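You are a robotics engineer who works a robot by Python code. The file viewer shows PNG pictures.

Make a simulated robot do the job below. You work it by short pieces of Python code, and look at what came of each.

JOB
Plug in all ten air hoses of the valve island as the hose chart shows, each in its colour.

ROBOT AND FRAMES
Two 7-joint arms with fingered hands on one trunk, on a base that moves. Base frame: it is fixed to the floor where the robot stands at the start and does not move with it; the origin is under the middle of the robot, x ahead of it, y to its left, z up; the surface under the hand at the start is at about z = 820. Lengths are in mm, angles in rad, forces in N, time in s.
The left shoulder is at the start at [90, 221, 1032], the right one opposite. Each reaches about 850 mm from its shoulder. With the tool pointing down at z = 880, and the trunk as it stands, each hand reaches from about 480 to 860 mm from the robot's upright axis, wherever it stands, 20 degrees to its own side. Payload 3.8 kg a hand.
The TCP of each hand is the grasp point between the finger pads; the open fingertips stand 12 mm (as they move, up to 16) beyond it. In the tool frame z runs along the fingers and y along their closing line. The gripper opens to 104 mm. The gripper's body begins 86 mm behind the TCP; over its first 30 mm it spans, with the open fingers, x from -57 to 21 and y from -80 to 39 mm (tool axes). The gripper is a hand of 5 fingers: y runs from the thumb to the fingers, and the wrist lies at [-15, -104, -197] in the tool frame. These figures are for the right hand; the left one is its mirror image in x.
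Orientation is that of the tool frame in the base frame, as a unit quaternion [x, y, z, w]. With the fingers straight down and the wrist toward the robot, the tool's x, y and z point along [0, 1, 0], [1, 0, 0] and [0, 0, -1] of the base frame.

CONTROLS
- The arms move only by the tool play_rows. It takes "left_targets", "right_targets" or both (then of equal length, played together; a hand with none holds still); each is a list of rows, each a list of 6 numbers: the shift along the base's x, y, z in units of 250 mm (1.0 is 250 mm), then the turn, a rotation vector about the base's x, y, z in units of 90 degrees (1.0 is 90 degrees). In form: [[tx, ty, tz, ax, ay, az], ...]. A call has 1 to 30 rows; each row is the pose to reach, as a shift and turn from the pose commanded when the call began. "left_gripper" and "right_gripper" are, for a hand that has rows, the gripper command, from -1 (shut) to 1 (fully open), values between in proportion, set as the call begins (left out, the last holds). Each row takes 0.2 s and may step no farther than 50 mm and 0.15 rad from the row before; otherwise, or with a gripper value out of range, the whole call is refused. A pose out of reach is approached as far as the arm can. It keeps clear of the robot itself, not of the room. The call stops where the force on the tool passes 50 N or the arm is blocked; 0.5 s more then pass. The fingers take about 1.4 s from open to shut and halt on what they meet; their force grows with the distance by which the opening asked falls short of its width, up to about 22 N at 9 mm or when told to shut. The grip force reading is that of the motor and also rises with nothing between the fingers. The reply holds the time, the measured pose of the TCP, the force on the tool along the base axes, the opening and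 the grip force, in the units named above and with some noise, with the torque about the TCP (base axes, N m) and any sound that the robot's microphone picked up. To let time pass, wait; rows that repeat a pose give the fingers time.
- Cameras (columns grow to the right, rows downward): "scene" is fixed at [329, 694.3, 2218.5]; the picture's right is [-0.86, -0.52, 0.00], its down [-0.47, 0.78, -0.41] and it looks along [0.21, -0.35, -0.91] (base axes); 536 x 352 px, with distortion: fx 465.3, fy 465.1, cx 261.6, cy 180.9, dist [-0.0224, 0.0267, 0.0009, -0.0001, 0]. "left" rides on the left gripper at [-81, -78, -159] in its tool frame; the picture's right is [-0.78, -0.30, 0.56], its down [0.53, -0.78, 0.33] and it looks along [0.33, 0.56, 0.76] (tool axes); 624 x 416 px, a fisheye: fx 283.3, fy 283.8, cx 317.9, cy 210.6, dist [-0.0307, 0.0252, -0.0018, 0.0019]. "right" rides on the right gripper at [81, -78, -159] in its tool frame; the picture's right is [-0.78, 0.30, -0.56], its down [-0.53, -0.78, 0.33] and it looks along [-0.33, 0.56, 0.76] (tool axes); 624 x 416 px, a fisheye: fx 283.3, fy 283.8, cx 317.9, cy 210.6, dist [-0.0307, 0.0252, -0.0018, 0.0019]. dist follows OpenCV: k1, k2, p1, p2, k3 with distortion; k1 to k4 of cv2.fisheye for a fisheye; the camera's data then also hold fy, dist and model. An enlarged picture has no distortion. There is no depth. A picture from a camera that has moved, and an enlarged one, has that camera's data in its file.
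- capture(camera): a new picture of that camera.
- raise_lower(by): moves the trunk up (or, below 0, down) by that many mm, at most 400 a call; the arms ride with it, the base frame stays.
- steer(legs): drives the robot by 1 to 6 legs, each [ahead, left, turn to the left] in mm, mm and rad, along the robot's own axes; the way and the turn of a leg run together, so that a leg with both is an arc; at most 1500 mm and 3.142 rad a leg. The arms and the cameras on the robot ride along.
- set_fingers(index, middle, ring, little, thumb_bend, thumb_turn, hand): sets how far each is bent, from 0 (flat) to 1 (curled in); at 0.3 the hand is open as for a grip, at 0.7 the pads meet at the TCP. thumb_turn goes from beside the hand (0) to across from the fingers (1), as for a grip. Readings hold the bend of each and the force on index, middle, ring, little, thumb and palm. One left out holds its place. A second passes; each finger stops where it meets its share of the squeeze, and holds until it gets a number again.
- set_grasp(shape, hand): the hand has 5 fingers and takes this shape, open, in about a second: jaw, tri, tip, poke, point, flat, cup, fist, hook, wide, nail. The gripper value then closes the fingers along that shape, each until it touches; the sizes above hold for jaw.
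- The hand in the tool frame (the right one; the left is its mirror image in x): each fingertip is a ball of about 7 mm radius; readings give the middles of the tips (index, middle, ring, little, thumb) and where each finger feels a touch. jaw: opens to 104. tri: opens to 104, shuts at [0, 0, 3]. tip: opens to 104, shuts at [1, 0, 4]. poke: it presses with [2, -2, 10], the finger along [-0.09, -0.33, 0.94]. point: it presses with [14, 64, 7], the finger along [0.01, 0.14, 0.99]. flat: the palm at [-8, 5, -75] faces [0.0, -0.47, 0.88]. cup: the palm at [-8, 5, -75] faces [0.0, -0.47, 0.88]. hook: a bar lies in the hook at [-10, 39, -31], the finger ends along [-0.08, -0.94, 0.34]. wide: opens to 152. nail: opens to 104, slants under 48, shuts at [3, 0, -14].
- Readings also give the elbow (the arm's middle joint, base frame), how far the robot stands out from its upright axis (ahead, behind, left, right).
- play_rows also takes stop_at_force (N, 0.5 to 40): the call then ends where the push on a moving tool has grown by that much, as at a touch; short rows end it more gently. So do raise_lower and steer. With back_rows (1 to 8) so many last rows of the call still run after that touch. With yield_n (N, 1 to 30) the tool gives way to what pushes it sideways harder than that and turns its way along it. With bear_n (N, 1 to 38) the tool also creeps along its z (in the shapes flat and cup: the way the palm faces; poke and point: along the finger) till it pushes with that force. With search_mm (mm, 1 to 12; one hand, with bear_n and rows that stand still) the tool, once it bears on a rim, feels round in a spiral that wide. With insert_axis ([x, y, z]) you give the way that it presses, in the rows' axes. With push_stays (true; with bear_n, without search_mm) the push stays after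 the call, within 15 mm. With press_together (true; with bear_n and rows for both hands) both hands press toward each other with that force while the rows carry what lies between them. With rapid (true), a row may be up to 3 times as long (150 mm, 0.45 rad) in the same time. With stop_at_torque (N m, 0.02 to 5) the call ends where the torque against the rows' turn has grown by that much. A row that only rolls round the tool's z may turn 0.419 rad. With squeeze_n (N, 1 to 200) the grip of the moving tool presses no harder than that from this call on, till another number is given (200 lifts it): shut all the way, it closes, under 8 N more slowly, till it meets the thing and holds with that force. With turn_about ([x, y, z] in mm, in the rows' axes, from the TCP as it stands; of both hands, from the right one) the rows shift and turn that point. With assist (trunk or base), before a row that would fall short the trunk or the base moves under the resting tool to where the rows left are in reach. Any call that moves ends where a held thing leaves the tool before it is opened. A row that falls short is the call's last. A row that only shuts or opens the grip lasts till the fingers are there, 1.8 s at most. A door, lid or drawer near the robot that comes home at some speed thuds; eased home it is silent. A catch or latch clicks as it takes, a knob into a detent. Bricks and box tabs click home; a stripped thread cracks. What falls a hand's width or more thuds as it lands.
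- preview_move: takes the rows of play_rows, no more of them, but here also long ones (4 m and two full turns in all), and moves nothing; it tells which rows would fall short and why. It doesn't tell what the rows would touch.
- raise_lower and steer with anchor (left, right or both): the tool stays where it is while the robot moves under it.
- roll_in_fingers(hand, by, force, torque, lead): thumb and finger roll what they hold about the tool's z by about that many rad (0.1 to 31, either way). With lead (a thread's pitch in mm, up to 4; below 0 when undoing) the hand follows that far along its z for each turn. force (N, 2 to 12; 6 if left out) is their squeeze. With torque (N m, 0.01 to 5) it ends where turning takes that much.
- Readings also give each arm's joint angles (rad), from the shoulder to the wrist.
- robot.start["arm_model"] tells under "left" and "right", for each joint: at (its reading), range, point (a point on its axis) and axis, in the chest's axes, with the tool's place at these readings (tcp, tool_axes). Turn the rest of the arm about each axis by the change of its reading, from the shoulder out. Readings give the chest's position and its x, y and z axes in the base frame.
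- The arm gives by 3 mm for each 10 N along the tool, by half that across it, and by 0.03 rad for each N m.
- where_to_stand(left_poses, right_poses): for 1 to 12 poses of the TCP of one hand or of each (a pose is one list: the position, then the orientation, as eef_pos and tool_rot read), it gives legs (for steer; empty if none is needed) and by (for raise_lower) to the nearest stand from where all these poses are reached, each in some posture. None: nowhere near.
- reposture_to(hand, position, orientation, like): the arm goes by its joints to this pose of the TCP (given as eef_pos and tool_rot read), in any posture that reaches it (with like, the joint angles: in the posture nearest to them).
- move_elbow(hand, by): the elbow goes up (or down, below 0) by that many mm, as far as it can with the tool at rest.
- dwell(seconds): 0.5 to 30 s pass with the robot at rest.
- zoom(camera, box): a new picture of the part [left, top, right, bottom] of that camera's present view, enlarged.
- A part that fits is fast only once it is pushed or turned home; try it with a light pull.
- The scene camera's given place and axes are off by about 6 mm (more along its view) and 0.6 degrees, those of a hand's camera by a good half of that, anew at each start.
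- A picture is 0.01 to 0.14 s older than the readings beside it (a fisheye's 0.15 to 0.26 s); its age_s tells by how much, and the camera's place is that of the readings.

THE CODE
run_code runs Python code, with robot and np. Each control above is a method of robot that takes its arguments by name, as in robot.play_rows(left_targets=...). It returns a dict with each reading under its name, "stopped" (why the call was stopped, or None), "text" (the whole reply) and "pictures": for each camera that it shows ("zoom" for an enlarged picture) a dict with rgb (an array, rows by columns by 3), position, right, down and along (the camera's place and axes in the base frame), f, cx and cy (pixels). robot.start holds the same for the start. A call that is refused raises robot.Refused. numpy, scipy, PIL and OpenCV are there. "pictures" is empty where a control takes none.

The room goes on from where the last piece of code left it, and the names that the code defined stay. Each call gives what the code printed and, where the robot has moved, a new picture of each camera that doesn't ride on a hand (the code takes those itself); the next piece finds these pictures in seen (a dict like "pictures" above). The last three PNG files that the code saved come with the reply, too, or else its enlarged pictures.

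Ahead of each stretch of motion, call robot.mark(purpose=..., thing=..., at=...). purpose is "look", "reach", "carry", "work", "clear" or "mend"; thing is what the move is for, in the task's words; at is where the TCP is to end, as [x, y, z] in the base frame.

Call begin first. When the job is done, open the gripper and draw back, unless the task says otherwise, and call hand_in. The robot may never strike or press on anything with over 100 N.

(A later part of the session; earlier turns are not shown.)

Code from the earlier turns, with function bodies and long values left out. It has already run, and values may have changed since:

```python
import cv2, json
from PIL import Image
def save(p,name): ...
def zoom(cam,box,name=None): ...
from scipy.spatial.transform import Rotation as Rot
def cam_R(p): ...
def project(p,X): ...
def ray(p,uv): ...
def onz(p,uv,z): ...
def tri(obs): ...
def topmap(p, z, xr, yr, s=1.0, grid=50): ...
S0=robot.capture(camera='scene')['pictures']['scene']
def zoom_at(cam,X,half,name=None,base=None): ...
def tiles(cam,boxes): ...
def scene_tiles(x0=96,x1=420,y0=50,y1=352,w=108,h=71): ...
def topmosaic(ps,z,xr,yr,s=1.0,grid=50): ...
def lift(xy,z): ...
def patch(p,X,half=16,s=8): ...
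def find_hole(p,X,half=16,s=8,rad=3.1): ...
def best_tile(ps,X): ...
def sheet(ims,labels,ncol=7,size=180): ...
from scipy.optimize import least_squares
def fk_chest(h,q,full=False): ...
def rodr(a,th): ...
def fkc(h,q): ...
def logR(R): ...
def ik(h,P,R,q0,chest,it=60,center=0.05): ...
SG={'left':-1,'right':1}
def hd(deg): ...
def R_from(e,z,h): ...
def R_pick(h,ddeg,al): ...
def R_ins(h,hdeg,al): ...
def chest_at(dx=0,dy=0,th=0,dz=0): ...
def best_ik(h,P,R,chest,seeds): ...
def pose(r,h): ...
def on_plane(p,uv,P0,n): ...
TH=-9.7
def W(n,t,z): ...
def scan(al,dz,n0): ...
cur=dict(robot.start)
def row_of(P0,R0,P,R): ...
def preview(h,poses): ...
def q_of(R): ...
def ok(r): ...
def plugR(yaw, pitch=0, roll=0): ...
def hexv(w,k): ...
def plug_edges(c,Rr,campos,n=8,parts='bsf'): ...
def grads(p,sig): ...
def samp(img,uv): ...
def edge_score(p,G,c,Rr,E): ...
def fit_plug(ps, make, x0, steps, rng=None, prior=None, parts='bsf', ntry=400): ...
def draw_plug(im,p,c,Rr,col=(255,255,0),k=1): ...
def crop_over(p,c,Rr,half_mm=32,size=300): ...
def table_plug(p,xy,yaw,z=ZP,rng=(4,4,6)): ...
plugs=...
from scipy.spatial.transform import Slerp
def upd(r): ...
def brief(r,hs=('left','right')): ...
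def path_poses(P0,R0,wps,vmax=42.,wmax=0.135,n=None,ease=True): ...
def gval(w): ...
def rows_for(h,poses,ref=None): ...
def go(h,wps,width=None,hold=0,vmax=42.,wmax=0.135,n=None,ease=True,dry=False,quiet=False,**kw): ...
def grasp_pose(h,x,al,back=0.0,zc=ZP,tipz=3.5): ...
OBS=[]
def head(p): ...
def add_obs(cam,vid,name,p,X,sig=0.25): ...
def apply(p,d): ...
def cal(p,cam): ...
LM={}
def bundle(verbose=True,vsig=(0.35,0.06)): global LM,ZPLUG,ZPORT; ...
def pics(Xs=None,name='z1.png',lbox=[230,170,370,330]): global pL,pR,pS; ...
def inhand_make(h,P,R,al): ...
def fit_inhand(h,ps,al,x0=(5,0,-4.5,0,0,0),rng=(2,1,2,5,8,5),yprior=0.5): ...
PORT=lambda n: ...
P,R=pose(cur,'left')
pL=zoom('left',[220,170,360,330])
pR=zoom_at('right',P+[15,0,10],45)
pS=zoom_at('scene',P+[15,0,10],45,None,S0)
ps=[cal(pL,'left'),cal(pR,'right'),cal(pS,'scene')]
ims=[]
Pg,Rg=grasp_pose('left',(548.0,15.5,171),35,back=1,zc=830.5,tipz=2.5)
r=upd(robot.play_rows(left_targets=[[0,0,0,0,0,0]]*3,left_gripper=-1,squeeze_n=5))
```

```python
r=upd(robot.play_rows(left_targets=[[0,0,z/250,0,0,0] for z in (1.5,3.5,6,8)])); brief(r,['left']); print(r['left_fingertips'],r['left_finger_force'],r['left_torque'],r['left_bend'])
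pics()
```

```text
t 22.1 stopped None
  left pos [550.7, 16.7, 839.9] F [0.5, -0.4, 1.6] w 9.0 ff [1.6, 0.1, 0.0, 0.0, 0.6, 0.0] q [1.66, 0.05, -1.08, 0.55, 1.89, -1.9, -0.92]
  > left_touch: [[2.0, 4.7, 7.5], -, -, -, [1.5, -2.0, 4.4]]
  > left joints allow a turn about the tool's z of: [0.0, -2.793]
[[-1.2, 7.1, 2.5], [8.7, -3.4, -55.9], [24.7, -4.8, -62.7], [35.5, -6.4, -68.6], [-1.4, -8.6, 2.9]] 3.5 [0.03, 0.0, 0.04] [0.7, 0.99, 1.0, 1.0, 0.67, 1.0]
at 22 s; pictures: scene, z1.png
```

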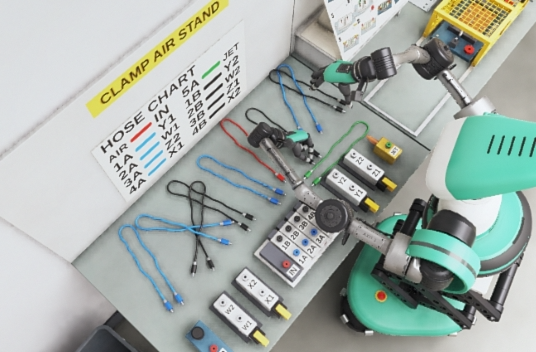

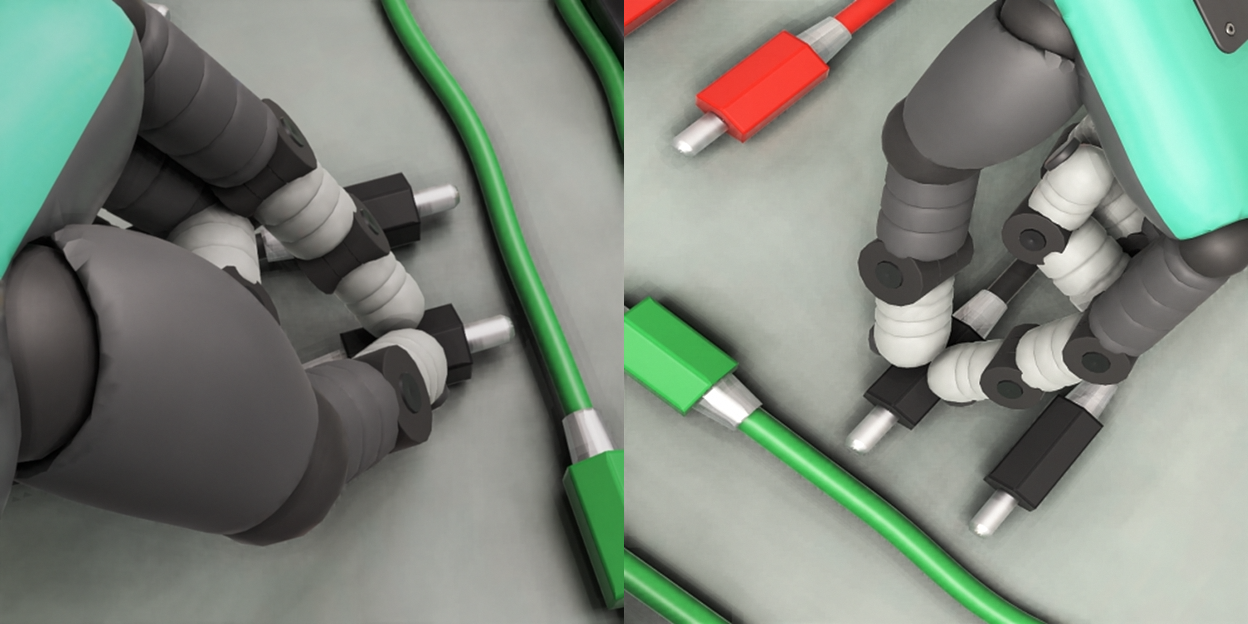

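```python
P,R=pose(cur,'left')
r=go('left',[(P+[0,0,-1],Rg)],width=22,hold=2,quiet=True)
r=go('left',[(Pg+[0,0,-0.8],Rg)],vmax=3); print(r['left_fingertips'])
r=upd(robot.play_rows(left_targets=[[0,0,0,0,0,0]],left_gripper=-1,squeeze_n=200)); brief(r,['left']); print(r['left_fingertips'],r['left_finger_force'],r['left_bend'])
P,R=pose(cur,'left')
r=go('left',[(P-Rg[:,1]*18-hd(171)*8,R)],vmax=6); print(r['left_fingertips'],r['left_finger_force'],r['left_bend'])
pics()
x,s,c,Rr,ims=fit_inhand('left',[cal(pL,'left'),cal(pR,'right')],35,rng=(6,1,2,8,3,5)); print(x.round(1),s,c.round(1))
Image.fromarray(np.hstack(ims)).save('s1.png')
```

```text
t 24.2 stopped None
  left pos [551.1, 15.9, 832.7] F [0.2, -0.2, 1.0] w 22.4 ff [0.9, 0.0, 0.0, 0.0, 0.0, 0.0] q [1.65, 0.05, -1.08, 0.54, 1.88, -1.89, -0.93]
  > left_touch: [[5.4, 20.1, 11.0], -, -, -, -]
  > left joints allow a turn about the tool's z of: [0.0, -2.793]
[[0.1, 18.3, 4.5], [7.6, -2.9, -48.2], [25.3, -6.7, -55.1], [35.7, -7.5, -63.3], [0.3, -18.9, 3.4]]
t 25.6 stopped None
  left pos [549.7, 14.3, 833.5] F [-0.6, 0.6, 2.6] w 9.5 ff [8.4, 0.0, 0.1, 0.1, 8.4, 0.0] q [1.65, 0.05, -1.08, 0.54, 1.88, -1.89, -0.93]
  > left_mean force: [0.22, 0.13, 1.25]
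  > left_touch: [[-2.6, 5.0, 4.2], -, -, -, [0.3, -6.1, 3.2]]
  > right_mean force: [-0.13, -0.08, 0.07]
  > left joints allow a turn about the tool's z of: [0.0, -2.793]
[[-2.3, 5.0, 2.2], [7.7, -3.3, -52.1], [24.5, -6.2, -60.4], [36.0, -7.2, -66.0], [-1.4, -9.0, 1.4]] 14.1 [0.71, 0.96, 0.98, 0.99, 0.66, 1.0]
t 27.1 stopped None
  left pos [560.8, 30.6, 833.1] F [-1.9, -0.4, 4.2] w 4.9 ff [19.8, 0.1, 0.1, 0.1, 16.0, 0.0] q [1.7, 0.0, -1.09, 0.36, 1.87, -1.94, -1.03]
  > left_touch: [[-0.2, 5.1, 6.0], -, -, -, [0.9, -5.6, 1.8]]
  > left joints allow a turn about the tool's z of: [0.0, -2.793]
[[-2.6, 6.7, 2.7], [7.8, -1.8, -57.7], [25.6, -4.4, -64.7], [36.9, -6.1, -69.7], [0.5, -7.7, 0.8]] 21.5 [0.7, 1.0, 1.0, 1.0, 0.67, 1.0]
[ 2.1  0.1 -7.2 -3.9  3.4 -3.6] 0.1623139590576249 [558.7  30.8 825.9]
at 27 s; pictures: scene, z1.png, s1.png
```

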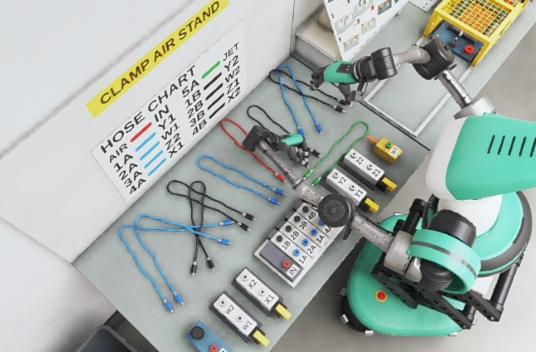

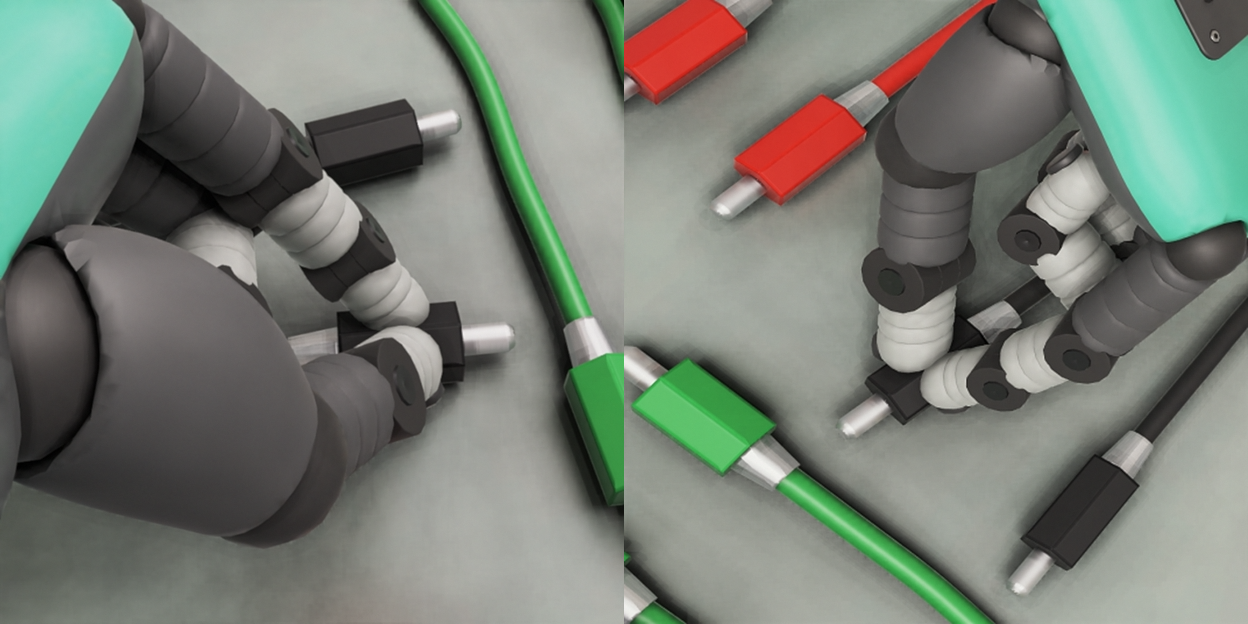

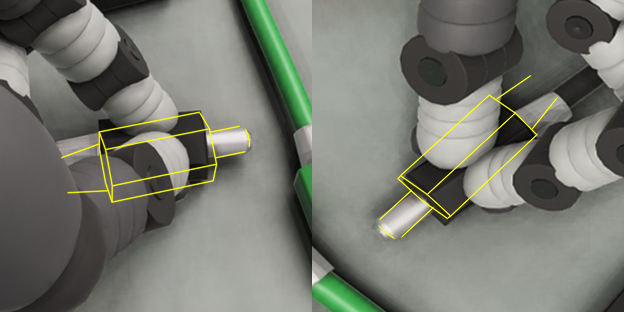

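```python
r=upd(robot.play_rows(left_targets=[[0,0,z/250,0,0,0] for z in (4,10,16,20)])); brief(r,['left']); print(r['left_fingertips'],r['left_finger_force'],r['left_torque'],r['left_bend'])
pics()
pS=zoom_at('scene',np.array(cur['left_eef_pos']),40,'z2.png',S0)
```

```text
t 28.3 stopped None
  left pos [560.0, 31.5, 851.6] F [-0.9, -0.1, -0.2] w 3.8 ff [7.3, 0.0, 0.0, 0.0, 6.8, 0.0] q [1.71, 0.02, -1.07, 0.42, 1.87, -1.95, -0.99]
  > left_touch: [[-0.9, 4.0, 6.4], -, -, -, [0.3, -6.0, 3.6]]
  > left joints allow a turn about the tool's z of: [0.0, -2.269]
[[-2.3, 5.5, 2.3], [8.9, -1.9, -58.9], [25.1, -4.1, -65.2], [36.6, -5.2, -70.8], [-0.8, -8.8, 2.4]] 9.4 [-0.04, 0.02, 0.0] [0.7, 1.0, 1.0, 1.0, 0.68, 1.0]
at 28 s; pictures: scene, z1.png, z2.png
```

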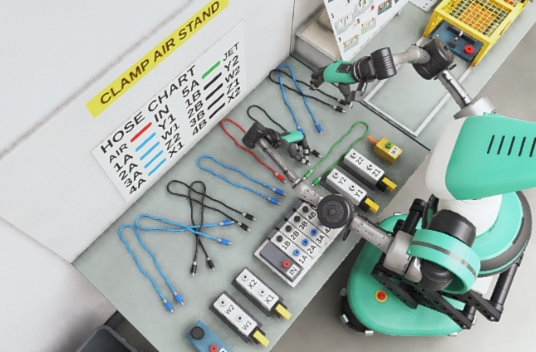

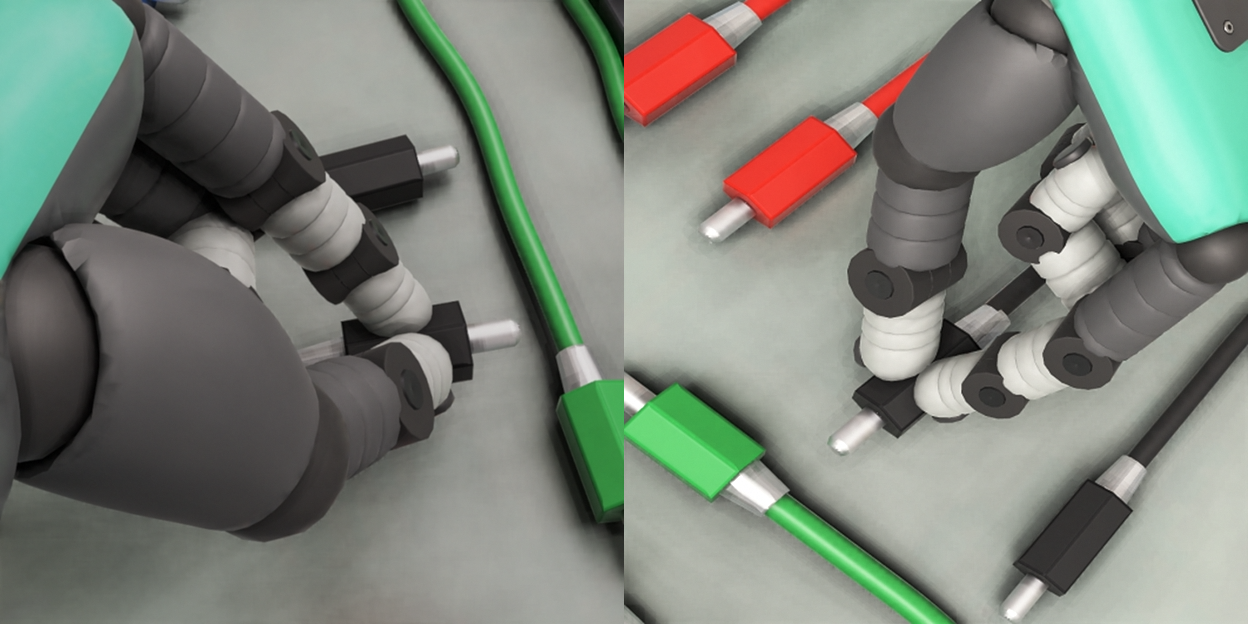

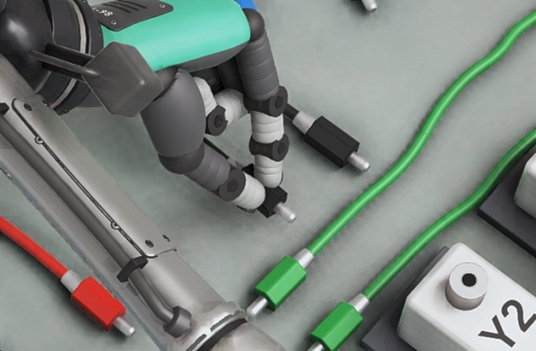

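```python
P,R=pose(cur,'left')
Ri=R_ins('left',TH-30,35); mid=Slerp([0,1],Rot.from_matrix([R,Ri]))
robot.mark(purpose='carry',thing='black hose plug to 1B',at=[490,313,903])
wps=[(P+[-3,25,40],mid(0.2).as_matrix()),(np.array([560,150,935.]),mid(0.75).as_matrix())]
r=go('left',wps,vmax=30,wmax=0.12); print(r['left_fingertips'],r['left_finger_force'],r['left_torque'],r['left_bend'],r['left_elbow'])
pics()
pS=zoom('scene',[190,70,350,230],'z2.png')
```

```text
t 31.0 stopped None
  left pos [561.9, 150.0, 935.3] F [0.4, 0.4, -0.9] w 1.4 ff [9.0, 0.0, 0.0, 0.0, 9.1, 0.0] q [1.37, 0.88, -0.71, 1.64, 2.0, -1.47, -1.61]
  > left_touch: [[1.1, 4.6, 9.5], -, -, -, [-1.4, -5.9, 4.7]]
  > left joints allow a turn about the tool's z of: [1.745, -1.222]
[[-1.8, 4.7, 3.9], [8.9, -1.9, -58.9], [25.1, -4.1, -65.2], [36.6, -5.2, -70.8], [-1.7, -8.6, 2.7]] 10.0 [0.03, 0.08, -0.01] [0.7, 1.0, 1.0, 1.0, 0.69, 1.0] [278.7, 432.5, 959.8]
at 31 s; pictures: scene, z1.png, z2.png
```

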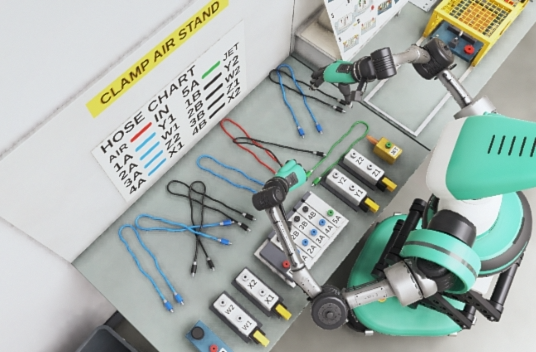

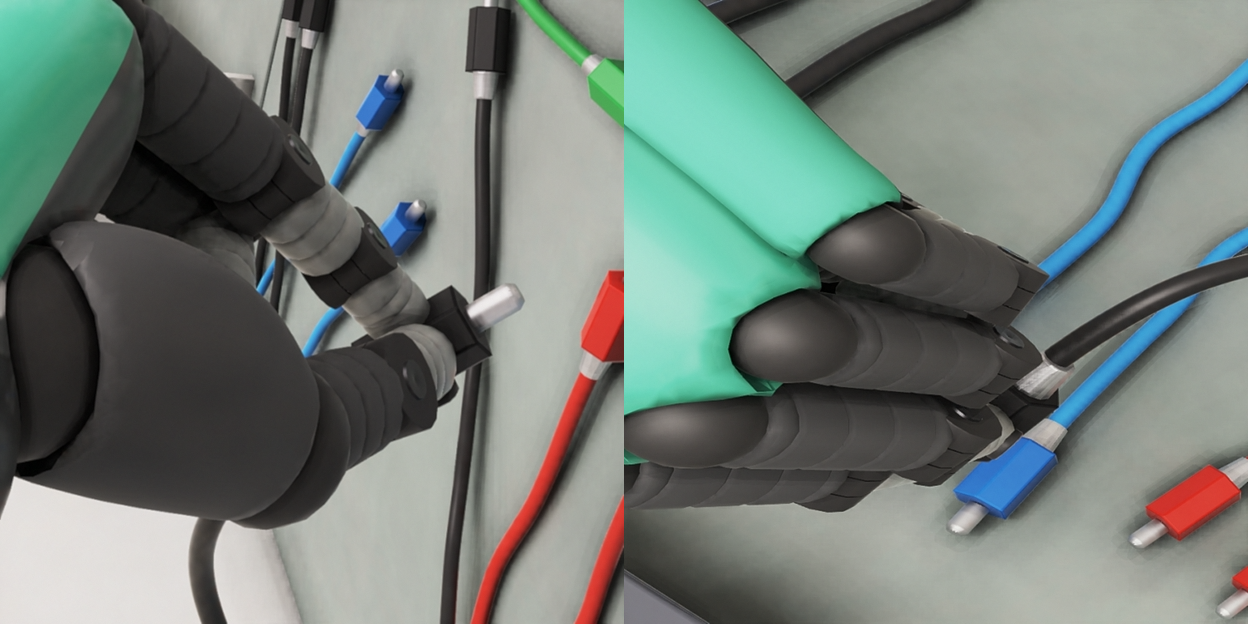

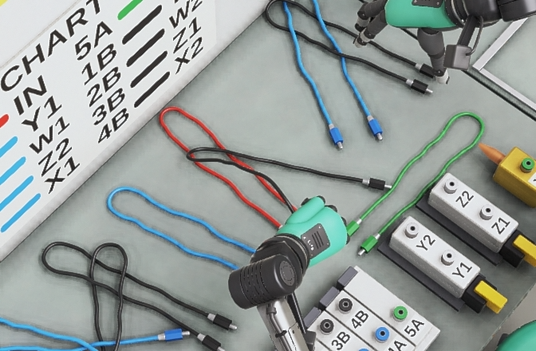

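```python
P,R=pose(cur,'left')
pL=zoom_at('left',P+R@[-3,0,8],45); pR=zoom_at('right',P,22); pS=zoom_at('scene',P+[20,0,0],45,None,S0)
full=robot.capture(camera='right')['pictures']['right']; fl=robot.capture(camera='left')['pictures']['left']
Image.fromarray(np.hstack([fl['rgb'],full['rgb']])).save('z2.png')
ps=[cal(pL,'left'),cal(pR,'right')]
x,s,c,Rr,ims=fit_inhand('left',ps,35,x0=(3,0,-7,0,-30,0),rng=(3,2,3,25,20,10),yprior=2); print(x.round(1),s,c.round(1),Rr[:,0].round(2),(R.T@Rr[:,0]).round(2))
Image.fromarray(np.hstack([cv2.resize(i,(500,500)) for i in ims])).save('s1.png'); save(pS,'z3.png')
```

```text
[  0.4  -2.   -7.8 -20.2 -23.7 -11.1] 0.1084356943991345 [568.8 147.6 931.8] [-0.45  0.59 -0.67] [-0.93 -0.32  0.16]
at 31 s; pictures: z2.png, s1.png, z3.png
```

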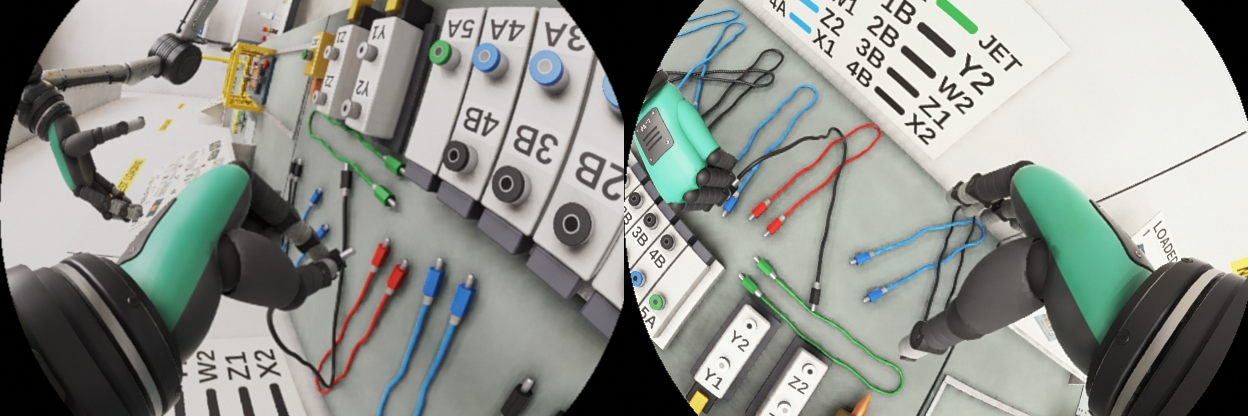

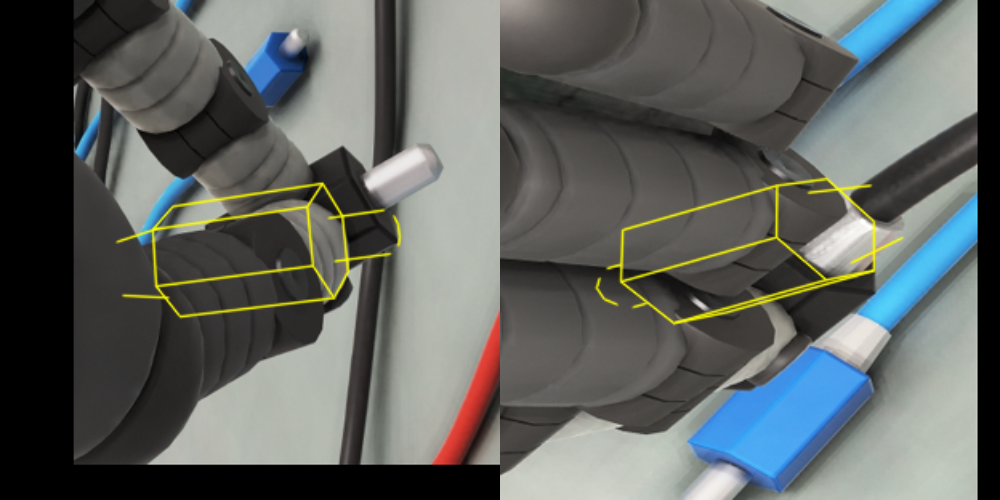

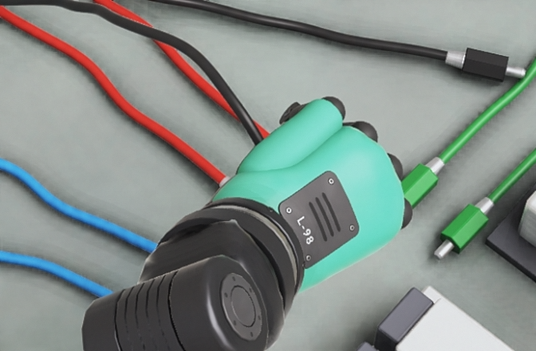

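```python
def crop(p,c,half_mm=36,size=500):
    u,v=project(p,c); k=p['f']/((c-p['position'])@p['along']); s=size/(2*half_mm*k)
    q=dict(p); q['f']=p['f']*s; q['cx']=(p['cx']-u)*s+size/2; q['cy']=(p['cy']-v)*s+size/2
    if 'fy' in q: q['fy']=p['fy']*s
    q['rgb']=cv2.warpAffine(p['rgb'],np.array([[s,0,size/2-u*s],[0,s,size/2-v*s]]),(size,size),flags=cv2.INTER_CUBIC); return q
cl,cr=crop(ps[0],c),crop(ps[1],c)
make=inhand_make('left',P,R,35)
def solve_pts(make,pts,x0,pri=(5,2,5,40,40,1)):
    def f(x):
        c,Rr=make(x); return np.r_[np.concatenate([(project(p,c+Rr@np.array(m,float))-uv)/3 for p,m,uv in pts]),(x-x0)/np.array(pri)]
    s=least_squares(f,np.array(x0,float)); return s.x,s.fun
x,e=solve_pts(make,[(cl,(22,0,0),(434,158)),(cl,(12,0,0),(370,195)),(cr,(-22,0,0),(368,230)),(cr,(-12,0,0),(320,262))],np.array([2,0,-7,0,-30,0.]))
c,Rr=make(x); print(x.round(1),e.round(1),Rr[:,0].round(2),(R.T@Rr[:,0]).round(2),(R.T@(c-P)).round(1))
ims=[]
for q in (cl,cr):
    im=q['rgb'].copy(); draw_plug(im,q,c,Rr); ims.append(im)
Image.fromarray(np.hstack(ims)).save('s1.png')
```

```text
[  8.4   1.8  -9.2  -4.8 -19.7   0. ] [ 0.2  1.9  0.1 -2.6  0.7 -0.8 -0.5 -0.1  1.3  0.9 -0.4 -0.1  0.3  0. ] [-0.55  0.37 -0.75] [-0.96 -0.08  0.26] [-1.7  1.8 12.3]
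at 31 s; pictures: s1.png
```

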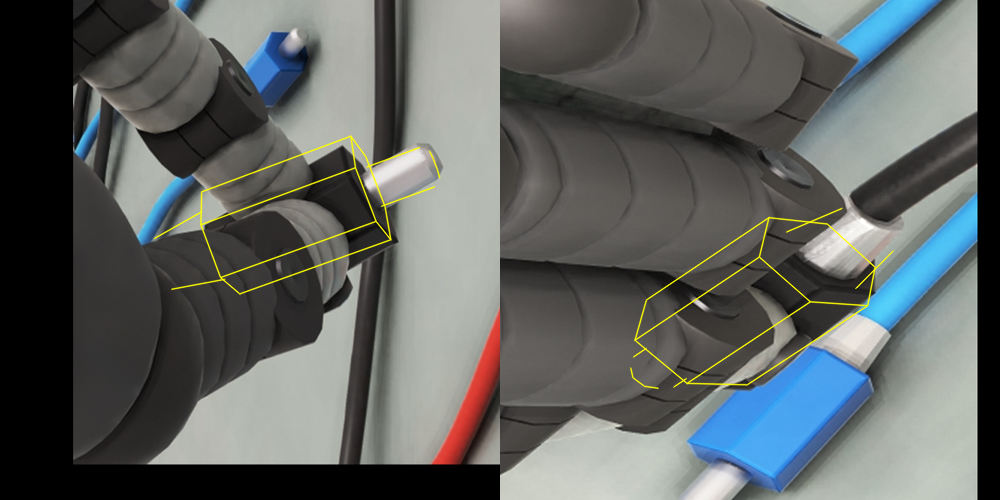

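```python
P,R=pose(cur,'left')
Rd=R_pick('left',171,18); Pd=np.array([556,25,838.])
mid=Slerp([0,1],Rot.from_matrix([R,Rd]))
robot.mark(purpose='mend',thing='black hose plug for 1B',at=[556,25,836])
r=go('left',[(np.array([558,50,885.]),mid(0.8).as_matrix()),(Pd+[0,0,8],Rd)],vmax=36,wmax=0.135); print(r['left_fingertips'],r['left_finger_force'])
pics()
pS=zoom('scene',[190,70,350,230],'z2.png')
```

```text
t 33.3 stopped None
  left pos [555.2, 26.2, 845.1] F [-0.2, 0.8, 0.0] w 3.1 ff [8.6, 0.0, 0.0, 0.1, 8.5, 0.1] q [1.59, 0.31, -1.06, 1.06, 1.84, -1.68, -0.87]
  > left_touch: [[3.6, 5.2, 8.3], -, -, -, [0.8, -6.4, 5.3]]
  > left joints allow a turn about the tool's z of: [0.524, -3.316]
[[-1.8, 4.7, 3.9], [8.9, -1.9, -58.9], [25.1, -4.1, -65.2], [36.6, -5.2, -70.8], [-1.7, -8.6, 2.7]] 9.7
at 33 s; pictures: scene, z1.png, z2.png
```

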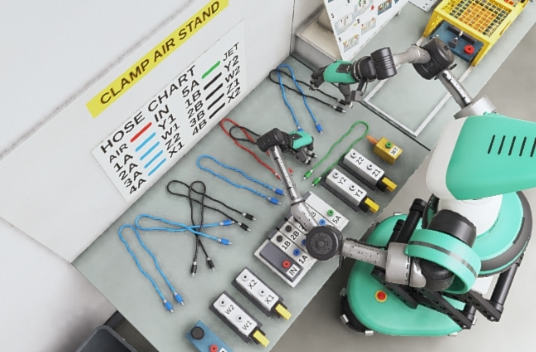

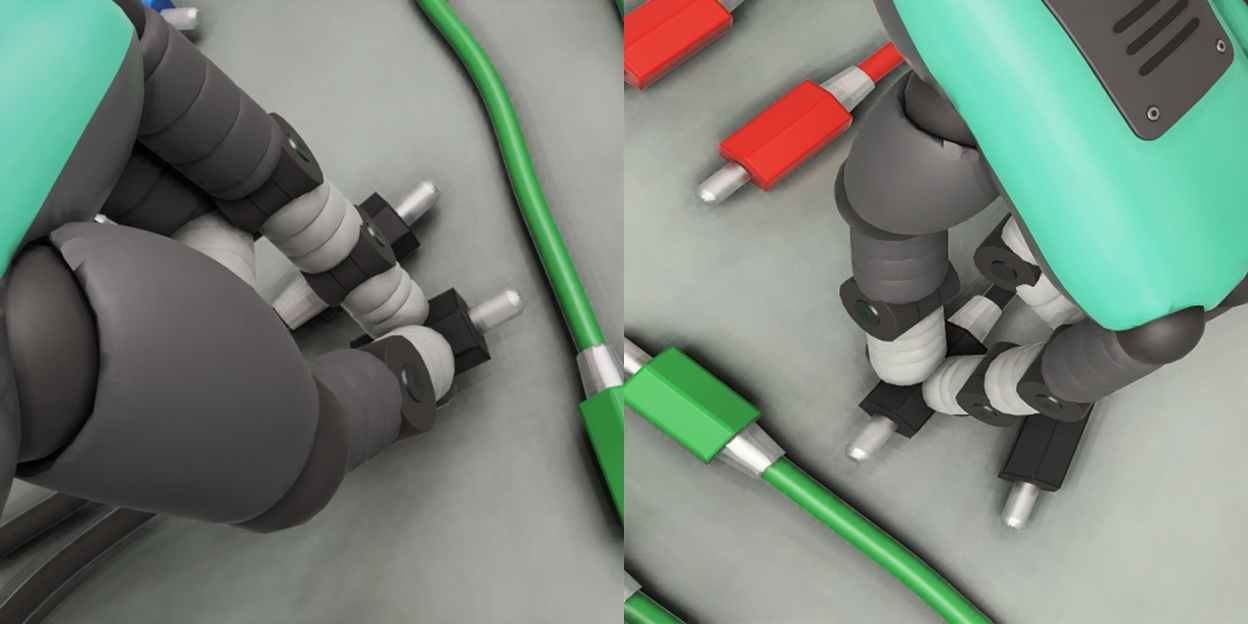

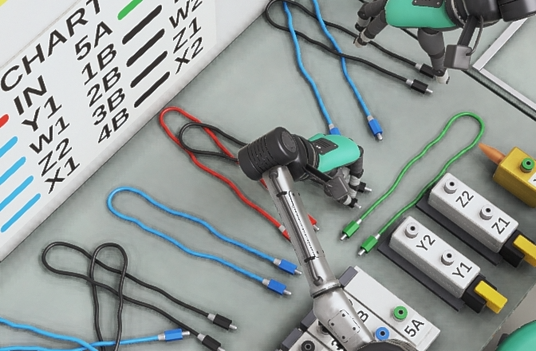

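```python
P,R=pose(cur,'left'); c0=P+R@[-2,0,8]
pL=zoom_at('left',c0,45); pR=zoom_at('right',c0,22); pS=zoom_at('scene',c0,45,None,S0)
ps=[cal(pL,'left'),cal(pR,'right'),cal(pS,'scene')]
cs=[crop(p,c0,32,500) for p in ps]
def ticks(im,step=50):
    im=im.copy()
    for k in range(0,im.shape[1],step):
        for j in range(0,im.shape[0],step): cv2.circle(im,(k,j),1,(255,0,255),-1)
    return im
Image.fromarray(np.hstack([ticks((255*(q['rgb']/255.)**0.7).astype(np.uint8)) for q in cs])).save('s1.png')
```

```text
at 33 s; pictures: s1.png
```

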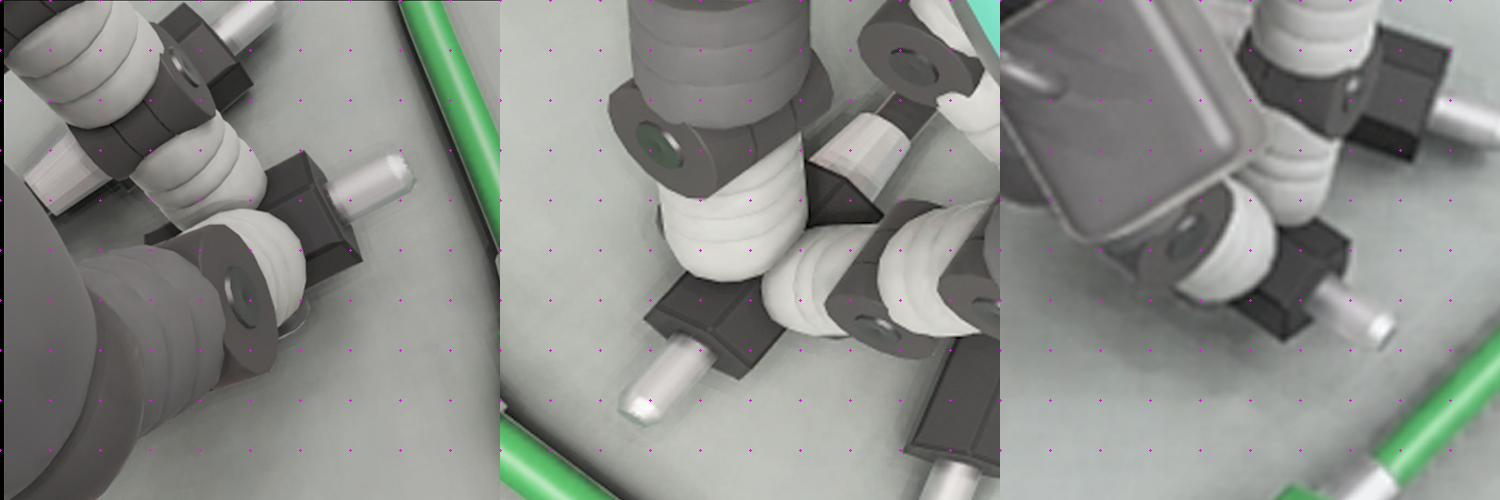

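```python
make=inhand_make('left',P,R,18)
x,e=solve_pts(make,[(cs[0],(22,0,0),(405,172)),(cs[0],(12,0,0),(335,204)),(cs[1],(22,0,0),(137,408)),(cs[1],(-22,0,0),(386,128)),(cs[1],(12,0,0),(192,347)),(cs[2],(22,0,0),(383,334))],np.array([2,0,-7,0,0,0.]),pri=(20,20,20,40,40,1))
c,Rr=make(x); print(x.round(1),e.round(1),c.round(1),Rr[:,0].round(2),(R.T@Rr[:,0]).round(2),(R.T@(c-P)).round(1))
x2,s=fit_plug(ps,make,x,[.5,.5,.5,2,2,5],rng=[.7,.7,.7,2,2,25]); c,Rr=make(x2); print(x2.round(1),s,(R.T@(c-P)).round(1))
ims=[]
for q in cs:
    im=(255*(q['rgb']/255.)**0.7).astype(np.uint8); draw_plug(im,q,c,Rr)
    for f,col in [(cur['left_fingertips'][0],(255,0,0)),(cur['left_fingertips'][4],(255,0,0))]:
        X=P+R@np.array(f); u,v=project(q,X); cv2.circle(im,(int(u),int(v)),int(7*q['f']/((X-q['position'])@q['along'])),col,1)
    for f in [[3.6,5.2,8.3],[0.8,-6.4,5.3]]:
        u,v=project(q,P+R@np.array(f)); cv2.circle(im,(int(u),int(v)),4,(0,0,255),-1); 
    ims.append(im)
for f in [cur['left_fingertips'][0],cur['left_fingertips'][4],[3.6,5.2,8.3],[0.8,-6.4,5.3]]: print((Rr.T@(P+R@np.array(f)-c)).round(1))
Image.fromarray(np.hstack(ims)).save('s1.png')
```

```text
[  3.9   2.3 -11.4   2.   -3.8   0. ] [-1.9 -0.2 -1.4  0.7 -1.  -0.2 -0.2  0.5  0.9 -2.2  3.8  2.5  0.1  0.1
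 -0.2  0.1 -0.1  0. ] [551.   24.6 833.7] [-0.99  0.13  0.07] [-0.97  0.04  0.24] [-0.1  2.3 12. ]
[  3.9   2.6 -12.2   2.6  -3.2  -0.1] 0.1750892699279788 [ 0.1  2.6 12.8]
[-0.4  2.1  9.1]
[ -1.4 -11.1  10.2]
[-4.4  2.8  3.5]
[-3.  -8.9  7.1]
at 33 s; pictures: s1.png
```

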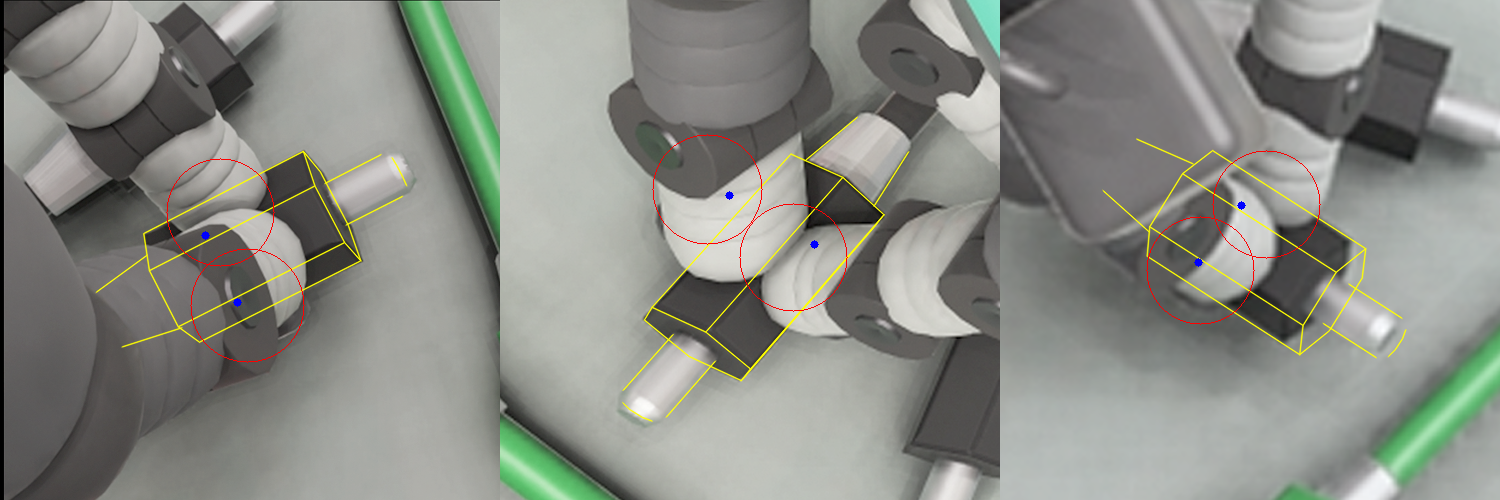

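```python
def smap(xr,yr,s=2.0,z=827,name='m1.png',grid=50,w=120,extra=()):
    cs=np.array([[x,y,z] for x in xr for y in yr],float); uv=project(S0,cs)
    x0,y0=np.maximum(uv.min(0)-4,0); x1,y1=np.minimum(uv.max(0)+4,[536,352]); h=w*352/536
    x1=max(x1,x0+w); y1=max(y1,y0+h)
    if x1>536: x0-=x1-536; x1=536
    if y1>352: y0-=y1-352; y1=352
    ts=[cal(p,'scene') for p in scene_tiles(x0,x1,y0,y1,w,h)]
    im=topmosaic(ts,z,xr,yr,s,grid)
    if name: Image.fromarray(im).save(name)
    return ts,im
ts,im=smap((440,900),(-280,260),2.0)
Rf=cal(zoom('right',[90,110,300,320]),'right')
Image.fromarray(topmosaic([Rf],827,(470,720),(-120,160),3.0)).save('m2.png')
```

```text
at 33 s; pictures: m1.png, m2.png
```

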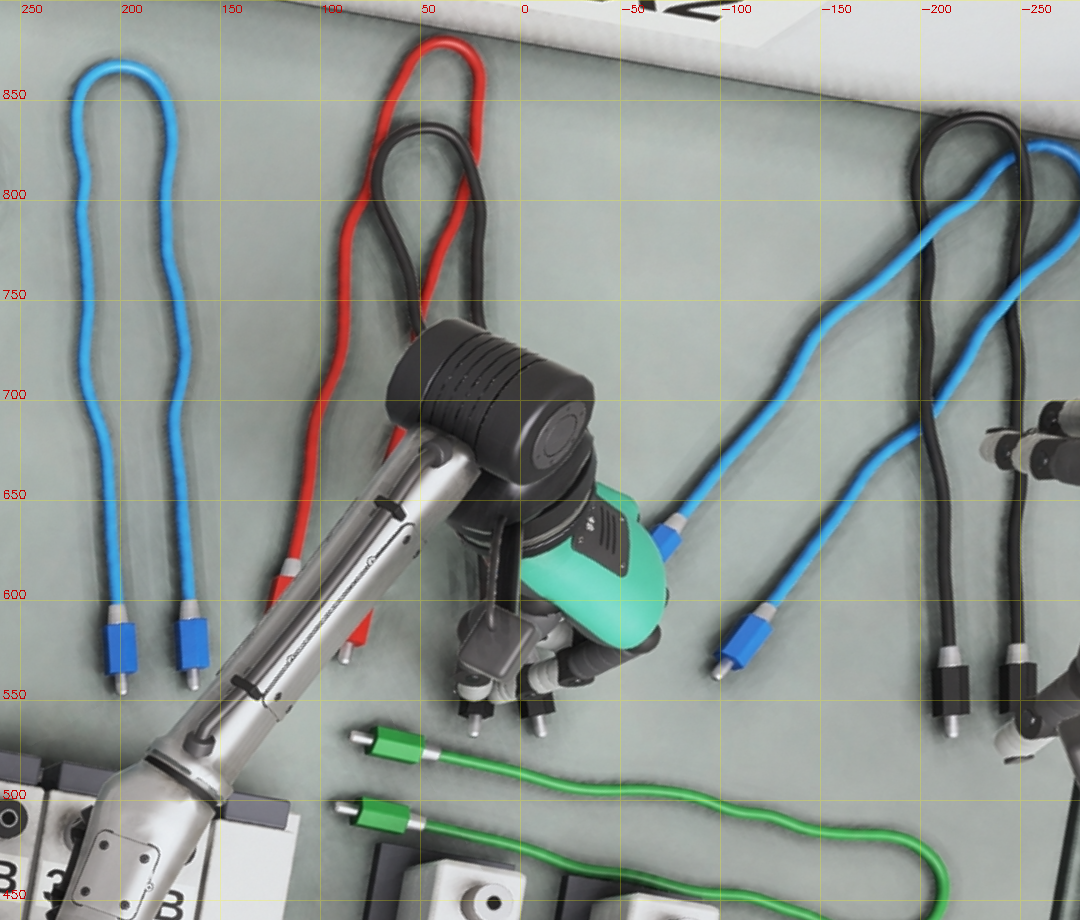

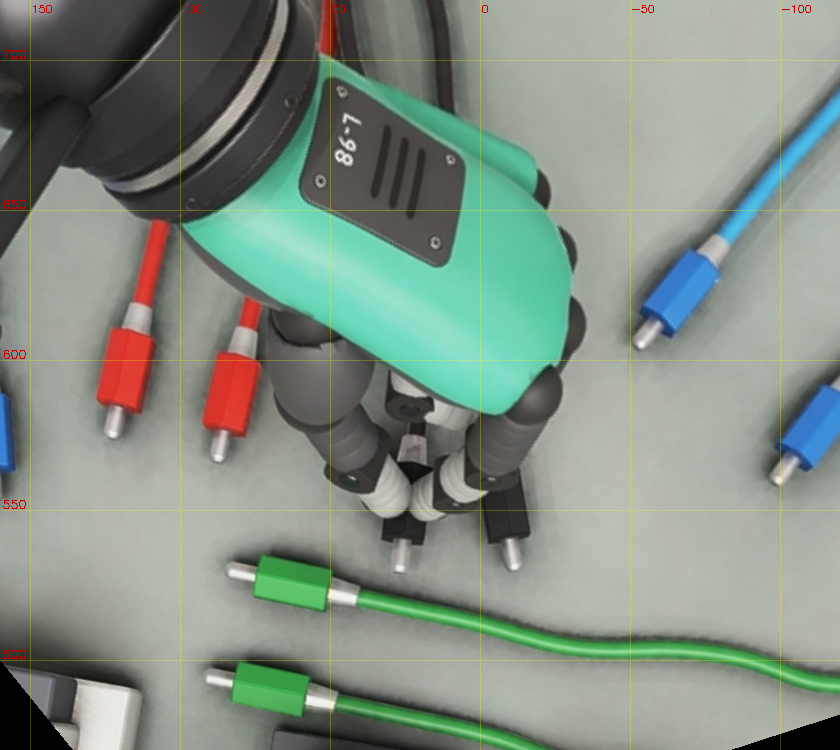

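```python
Rd=R_pick('left',176,18)
r=go('left',[(np.array([558,44,843.]),Rd),(np.array([558,44,838.5]),Rd)],vmax=8)
r=go('left',[(np.array([558,44,839.]),Rd),(np.array([558,44,840.]),Rd),(np.array([558,44,862.]),Rd)],width=30,n=6,ease=False) if False else None
r=upd(robot.play_rows(left_targets=[[0,0,z/250,0,0,0] for z in (0,0,2,10,20,24)],left_gripper=gval(30))); brief(r,['left'])
r=upd(robot.set_grasp(shape='nail',hand='left'))
Rf=cal(zoom('right',[120,190,240,310]),'right')
ims=[]
for n,g in [('K3a',(553,43,176)),('K3b',(551,-9,187))]:
    x,sc,im=table_plug(Rf,g[:2],g[2],z=827.3,rng=(6,6,12)); print(n,x.round(1),round(sc,2)); ims.append(im); plugs[n]=tuple(x)
Image.fromarray(np.hstack([cv2.resize(Rf['rgb'],(600,600)),np.vstack(ims)])).save('s1.png')
```

```text
t 34.7 stopped None
  left pos [558.0, 41.7, 840.0] F [-0.7, 0.7, -0.8] w 3.2 ff [8.9, 0.0, 0.0, 0.0, 8.6, 0.0] q [1.55, 0.39, -1.04, 1.14, 1.83, -1.64, -0.8]
  > left_touch: [[3.0, 5.7, 9.7], -, -, -, [-0.3, -5.3, 3.8]]
  > left joints allow a turn about the tool's z of: [0.698, -3.316]
t 37.3 stopped None
  left pos [556.9, 41.2, 863.7] F [0.2, -0.2, -0.8] w 30.8 ff [0.1, 0.1, 0.0, 0.0, 0.0, 0.0] q [1.6, 0.39, -1.06, 1.14, 1.87, -1.65, -0.78]
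  > left joints allow a turn about the tool's z of: [0.524, -3.316]
K3a [553.1  40.5 178. ] 0.44
K3b [555.3  -6.8 188.2] 0.25
at 38 s; pictures: scene, s1.png
```

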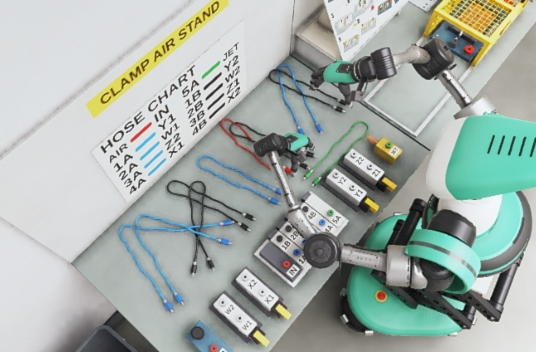

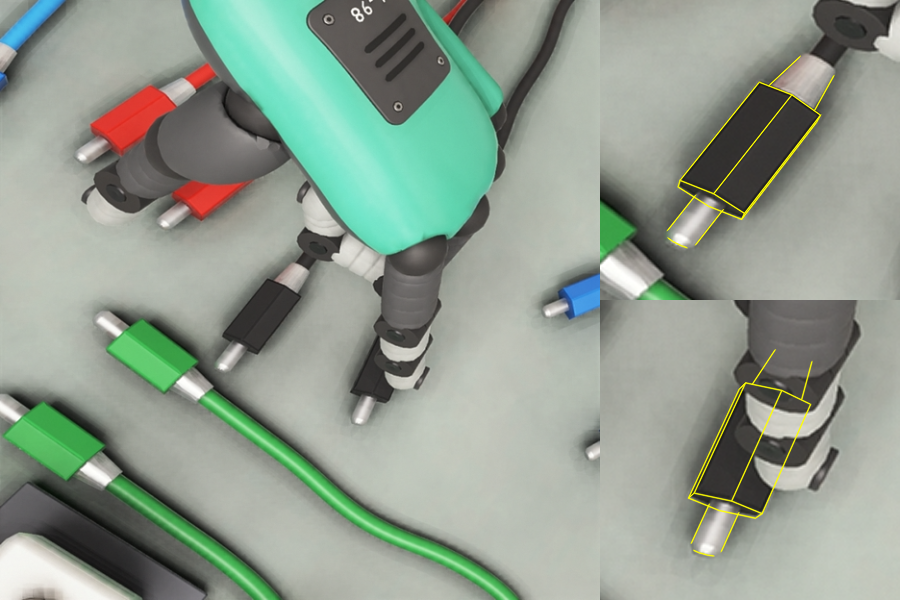

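```python
def nail_pose(h,x,al,back=0.0,zc=828.5):
    R=R_pick(h,x[2],al); c=np.array([x[0],x[1],zc])-hd(x[2])*back
    return c-R@np.array([SG[h]*2.0,-1.0,-14.5]),R
Pg,Rg=nail_pose('left',plugs['K3a'],20,back=1); Pg=Pg-Rg[:,1]*1.0; print(Pg)
r=go('left',[(Pg+[0,0,32],Rg),(Pg+[0,0,20],Rg)],width=22,vmax=6,hold=1); print(r['left_fingertips'])
r=go('left',[(Pg+[0,0,-3.0],Rg)],vmax=4,stop_at_force=3); print(r['left_fingertips'])
pics(lbox=[220,170,360,330])
```

```text
[551.0098462   40.61991829 814.19041671]
t 40.4 stopped None
  left pos [553.1, 40.7, 834.5] F [-1.1, -0.7, -0.8] w 19.7 ff [0.0, 0.1, 0.1, 0.0, 0.0, 0.1] q [1.55, 0.4, -1.07, 1.14, 1.86, -1.62, -0.77]
  > left joints allow a turn about the tool's z of: [0.698, -3.316]
[[-4.3, 12.2, -15.2], [9.1, -4.1, -49.3], [25.2, -7.0, -56.9], [35.8, -8.1, -63.0], [-2.9, -14.6, -17.3]]
t 42.6 stopped stopped in row 8 (left hand): the force on the tool changed by as much as was asked; the commanded pose now lies on the row's line, as far along as the tool got
  left pos [550.3, 41.1, 813.8] F [0.2, 0.5, -0.7] w 21.8 ff [0.0, 0.4, 0.0, 0.0, 0.0, 0.0] q [1.5, 0.41, -1.06, 1.16, 1.84, -1.59, -0.78]
  > left joints allow a turn about the tool's z of: [0.698, -3.316]
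  > stopped in row 8 (left hand): the force on the tool changed by as much as was asked; the commanded pose now lies on the row's line, as far along as the tool got
[[-3.2, 18.6, -13.9], [9.0, -4.2, -47.2], [25.5, -6.4, -54.4], [36.0, -7.8, -62.1], [-2.9, -18.6, -15.9]]
at 43 s; pictures: scene, z1.png
```

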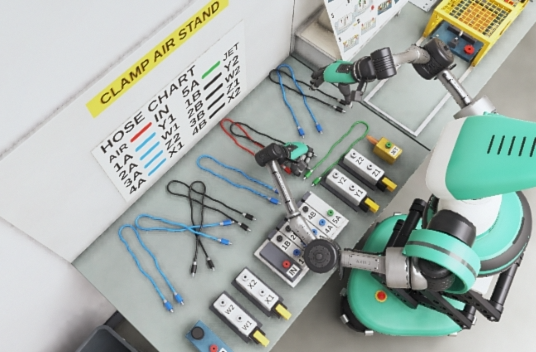

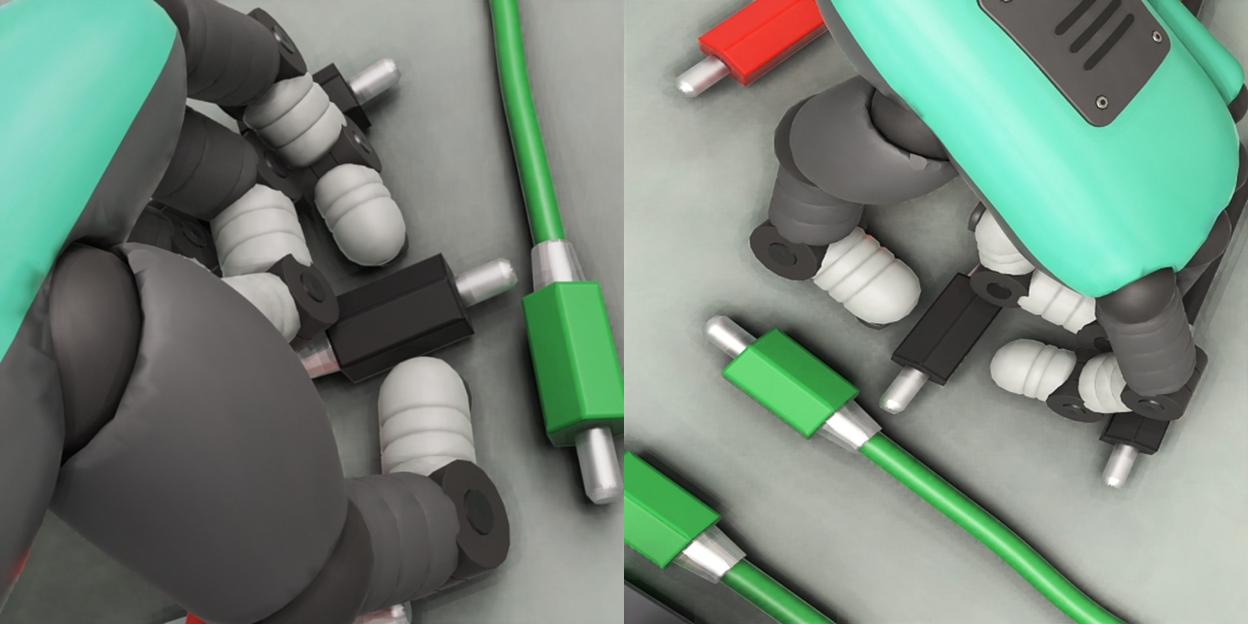

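```python
r=upd(robot.play_rows(left_targets=[[0,0,0,0,0,0]],left_gripper=-1)); brief(r,['left']); print(r['left_fingertips'],r['left_finger_force'],r['left_bend'])
pics(lbox=[220,170,360,330])
```

```text
t 44.0 stopped None
  left pos [549.7, 40.3, 815.8] F [1.3, -1.1, 2.4] w 10.2 ff [17.2, 0.0, 0.1, 0.0, 17.0, 0.0] q [1.5, 0.41, -1.06, 1.16, 1.84, -1.59, -0.78]
  > left_mean force: [-0.08, 0.11, 0.94]
  > left_touch: [[-3.1, 7.1, -10.6], -, -, -, [-3.4, -8.6, -12.1]]
  > right_mean force: [0.13, 0.01, 0.11]
  > left joints allow a turn about the tool's z of: [0.698, -3.316]
[[-3.3, 11.1, -14.2], [7.3, -3.6, -53.6], [25.0, -7.4, -61.3], [36.0, -7.8, -67.0], [-2.9, -12.9, -15.4]] 21.7 [0.74, 0.97, 0.99, 1.0, 0.5, 1.0]
at 44 s; pictures: scene, z1.png
```

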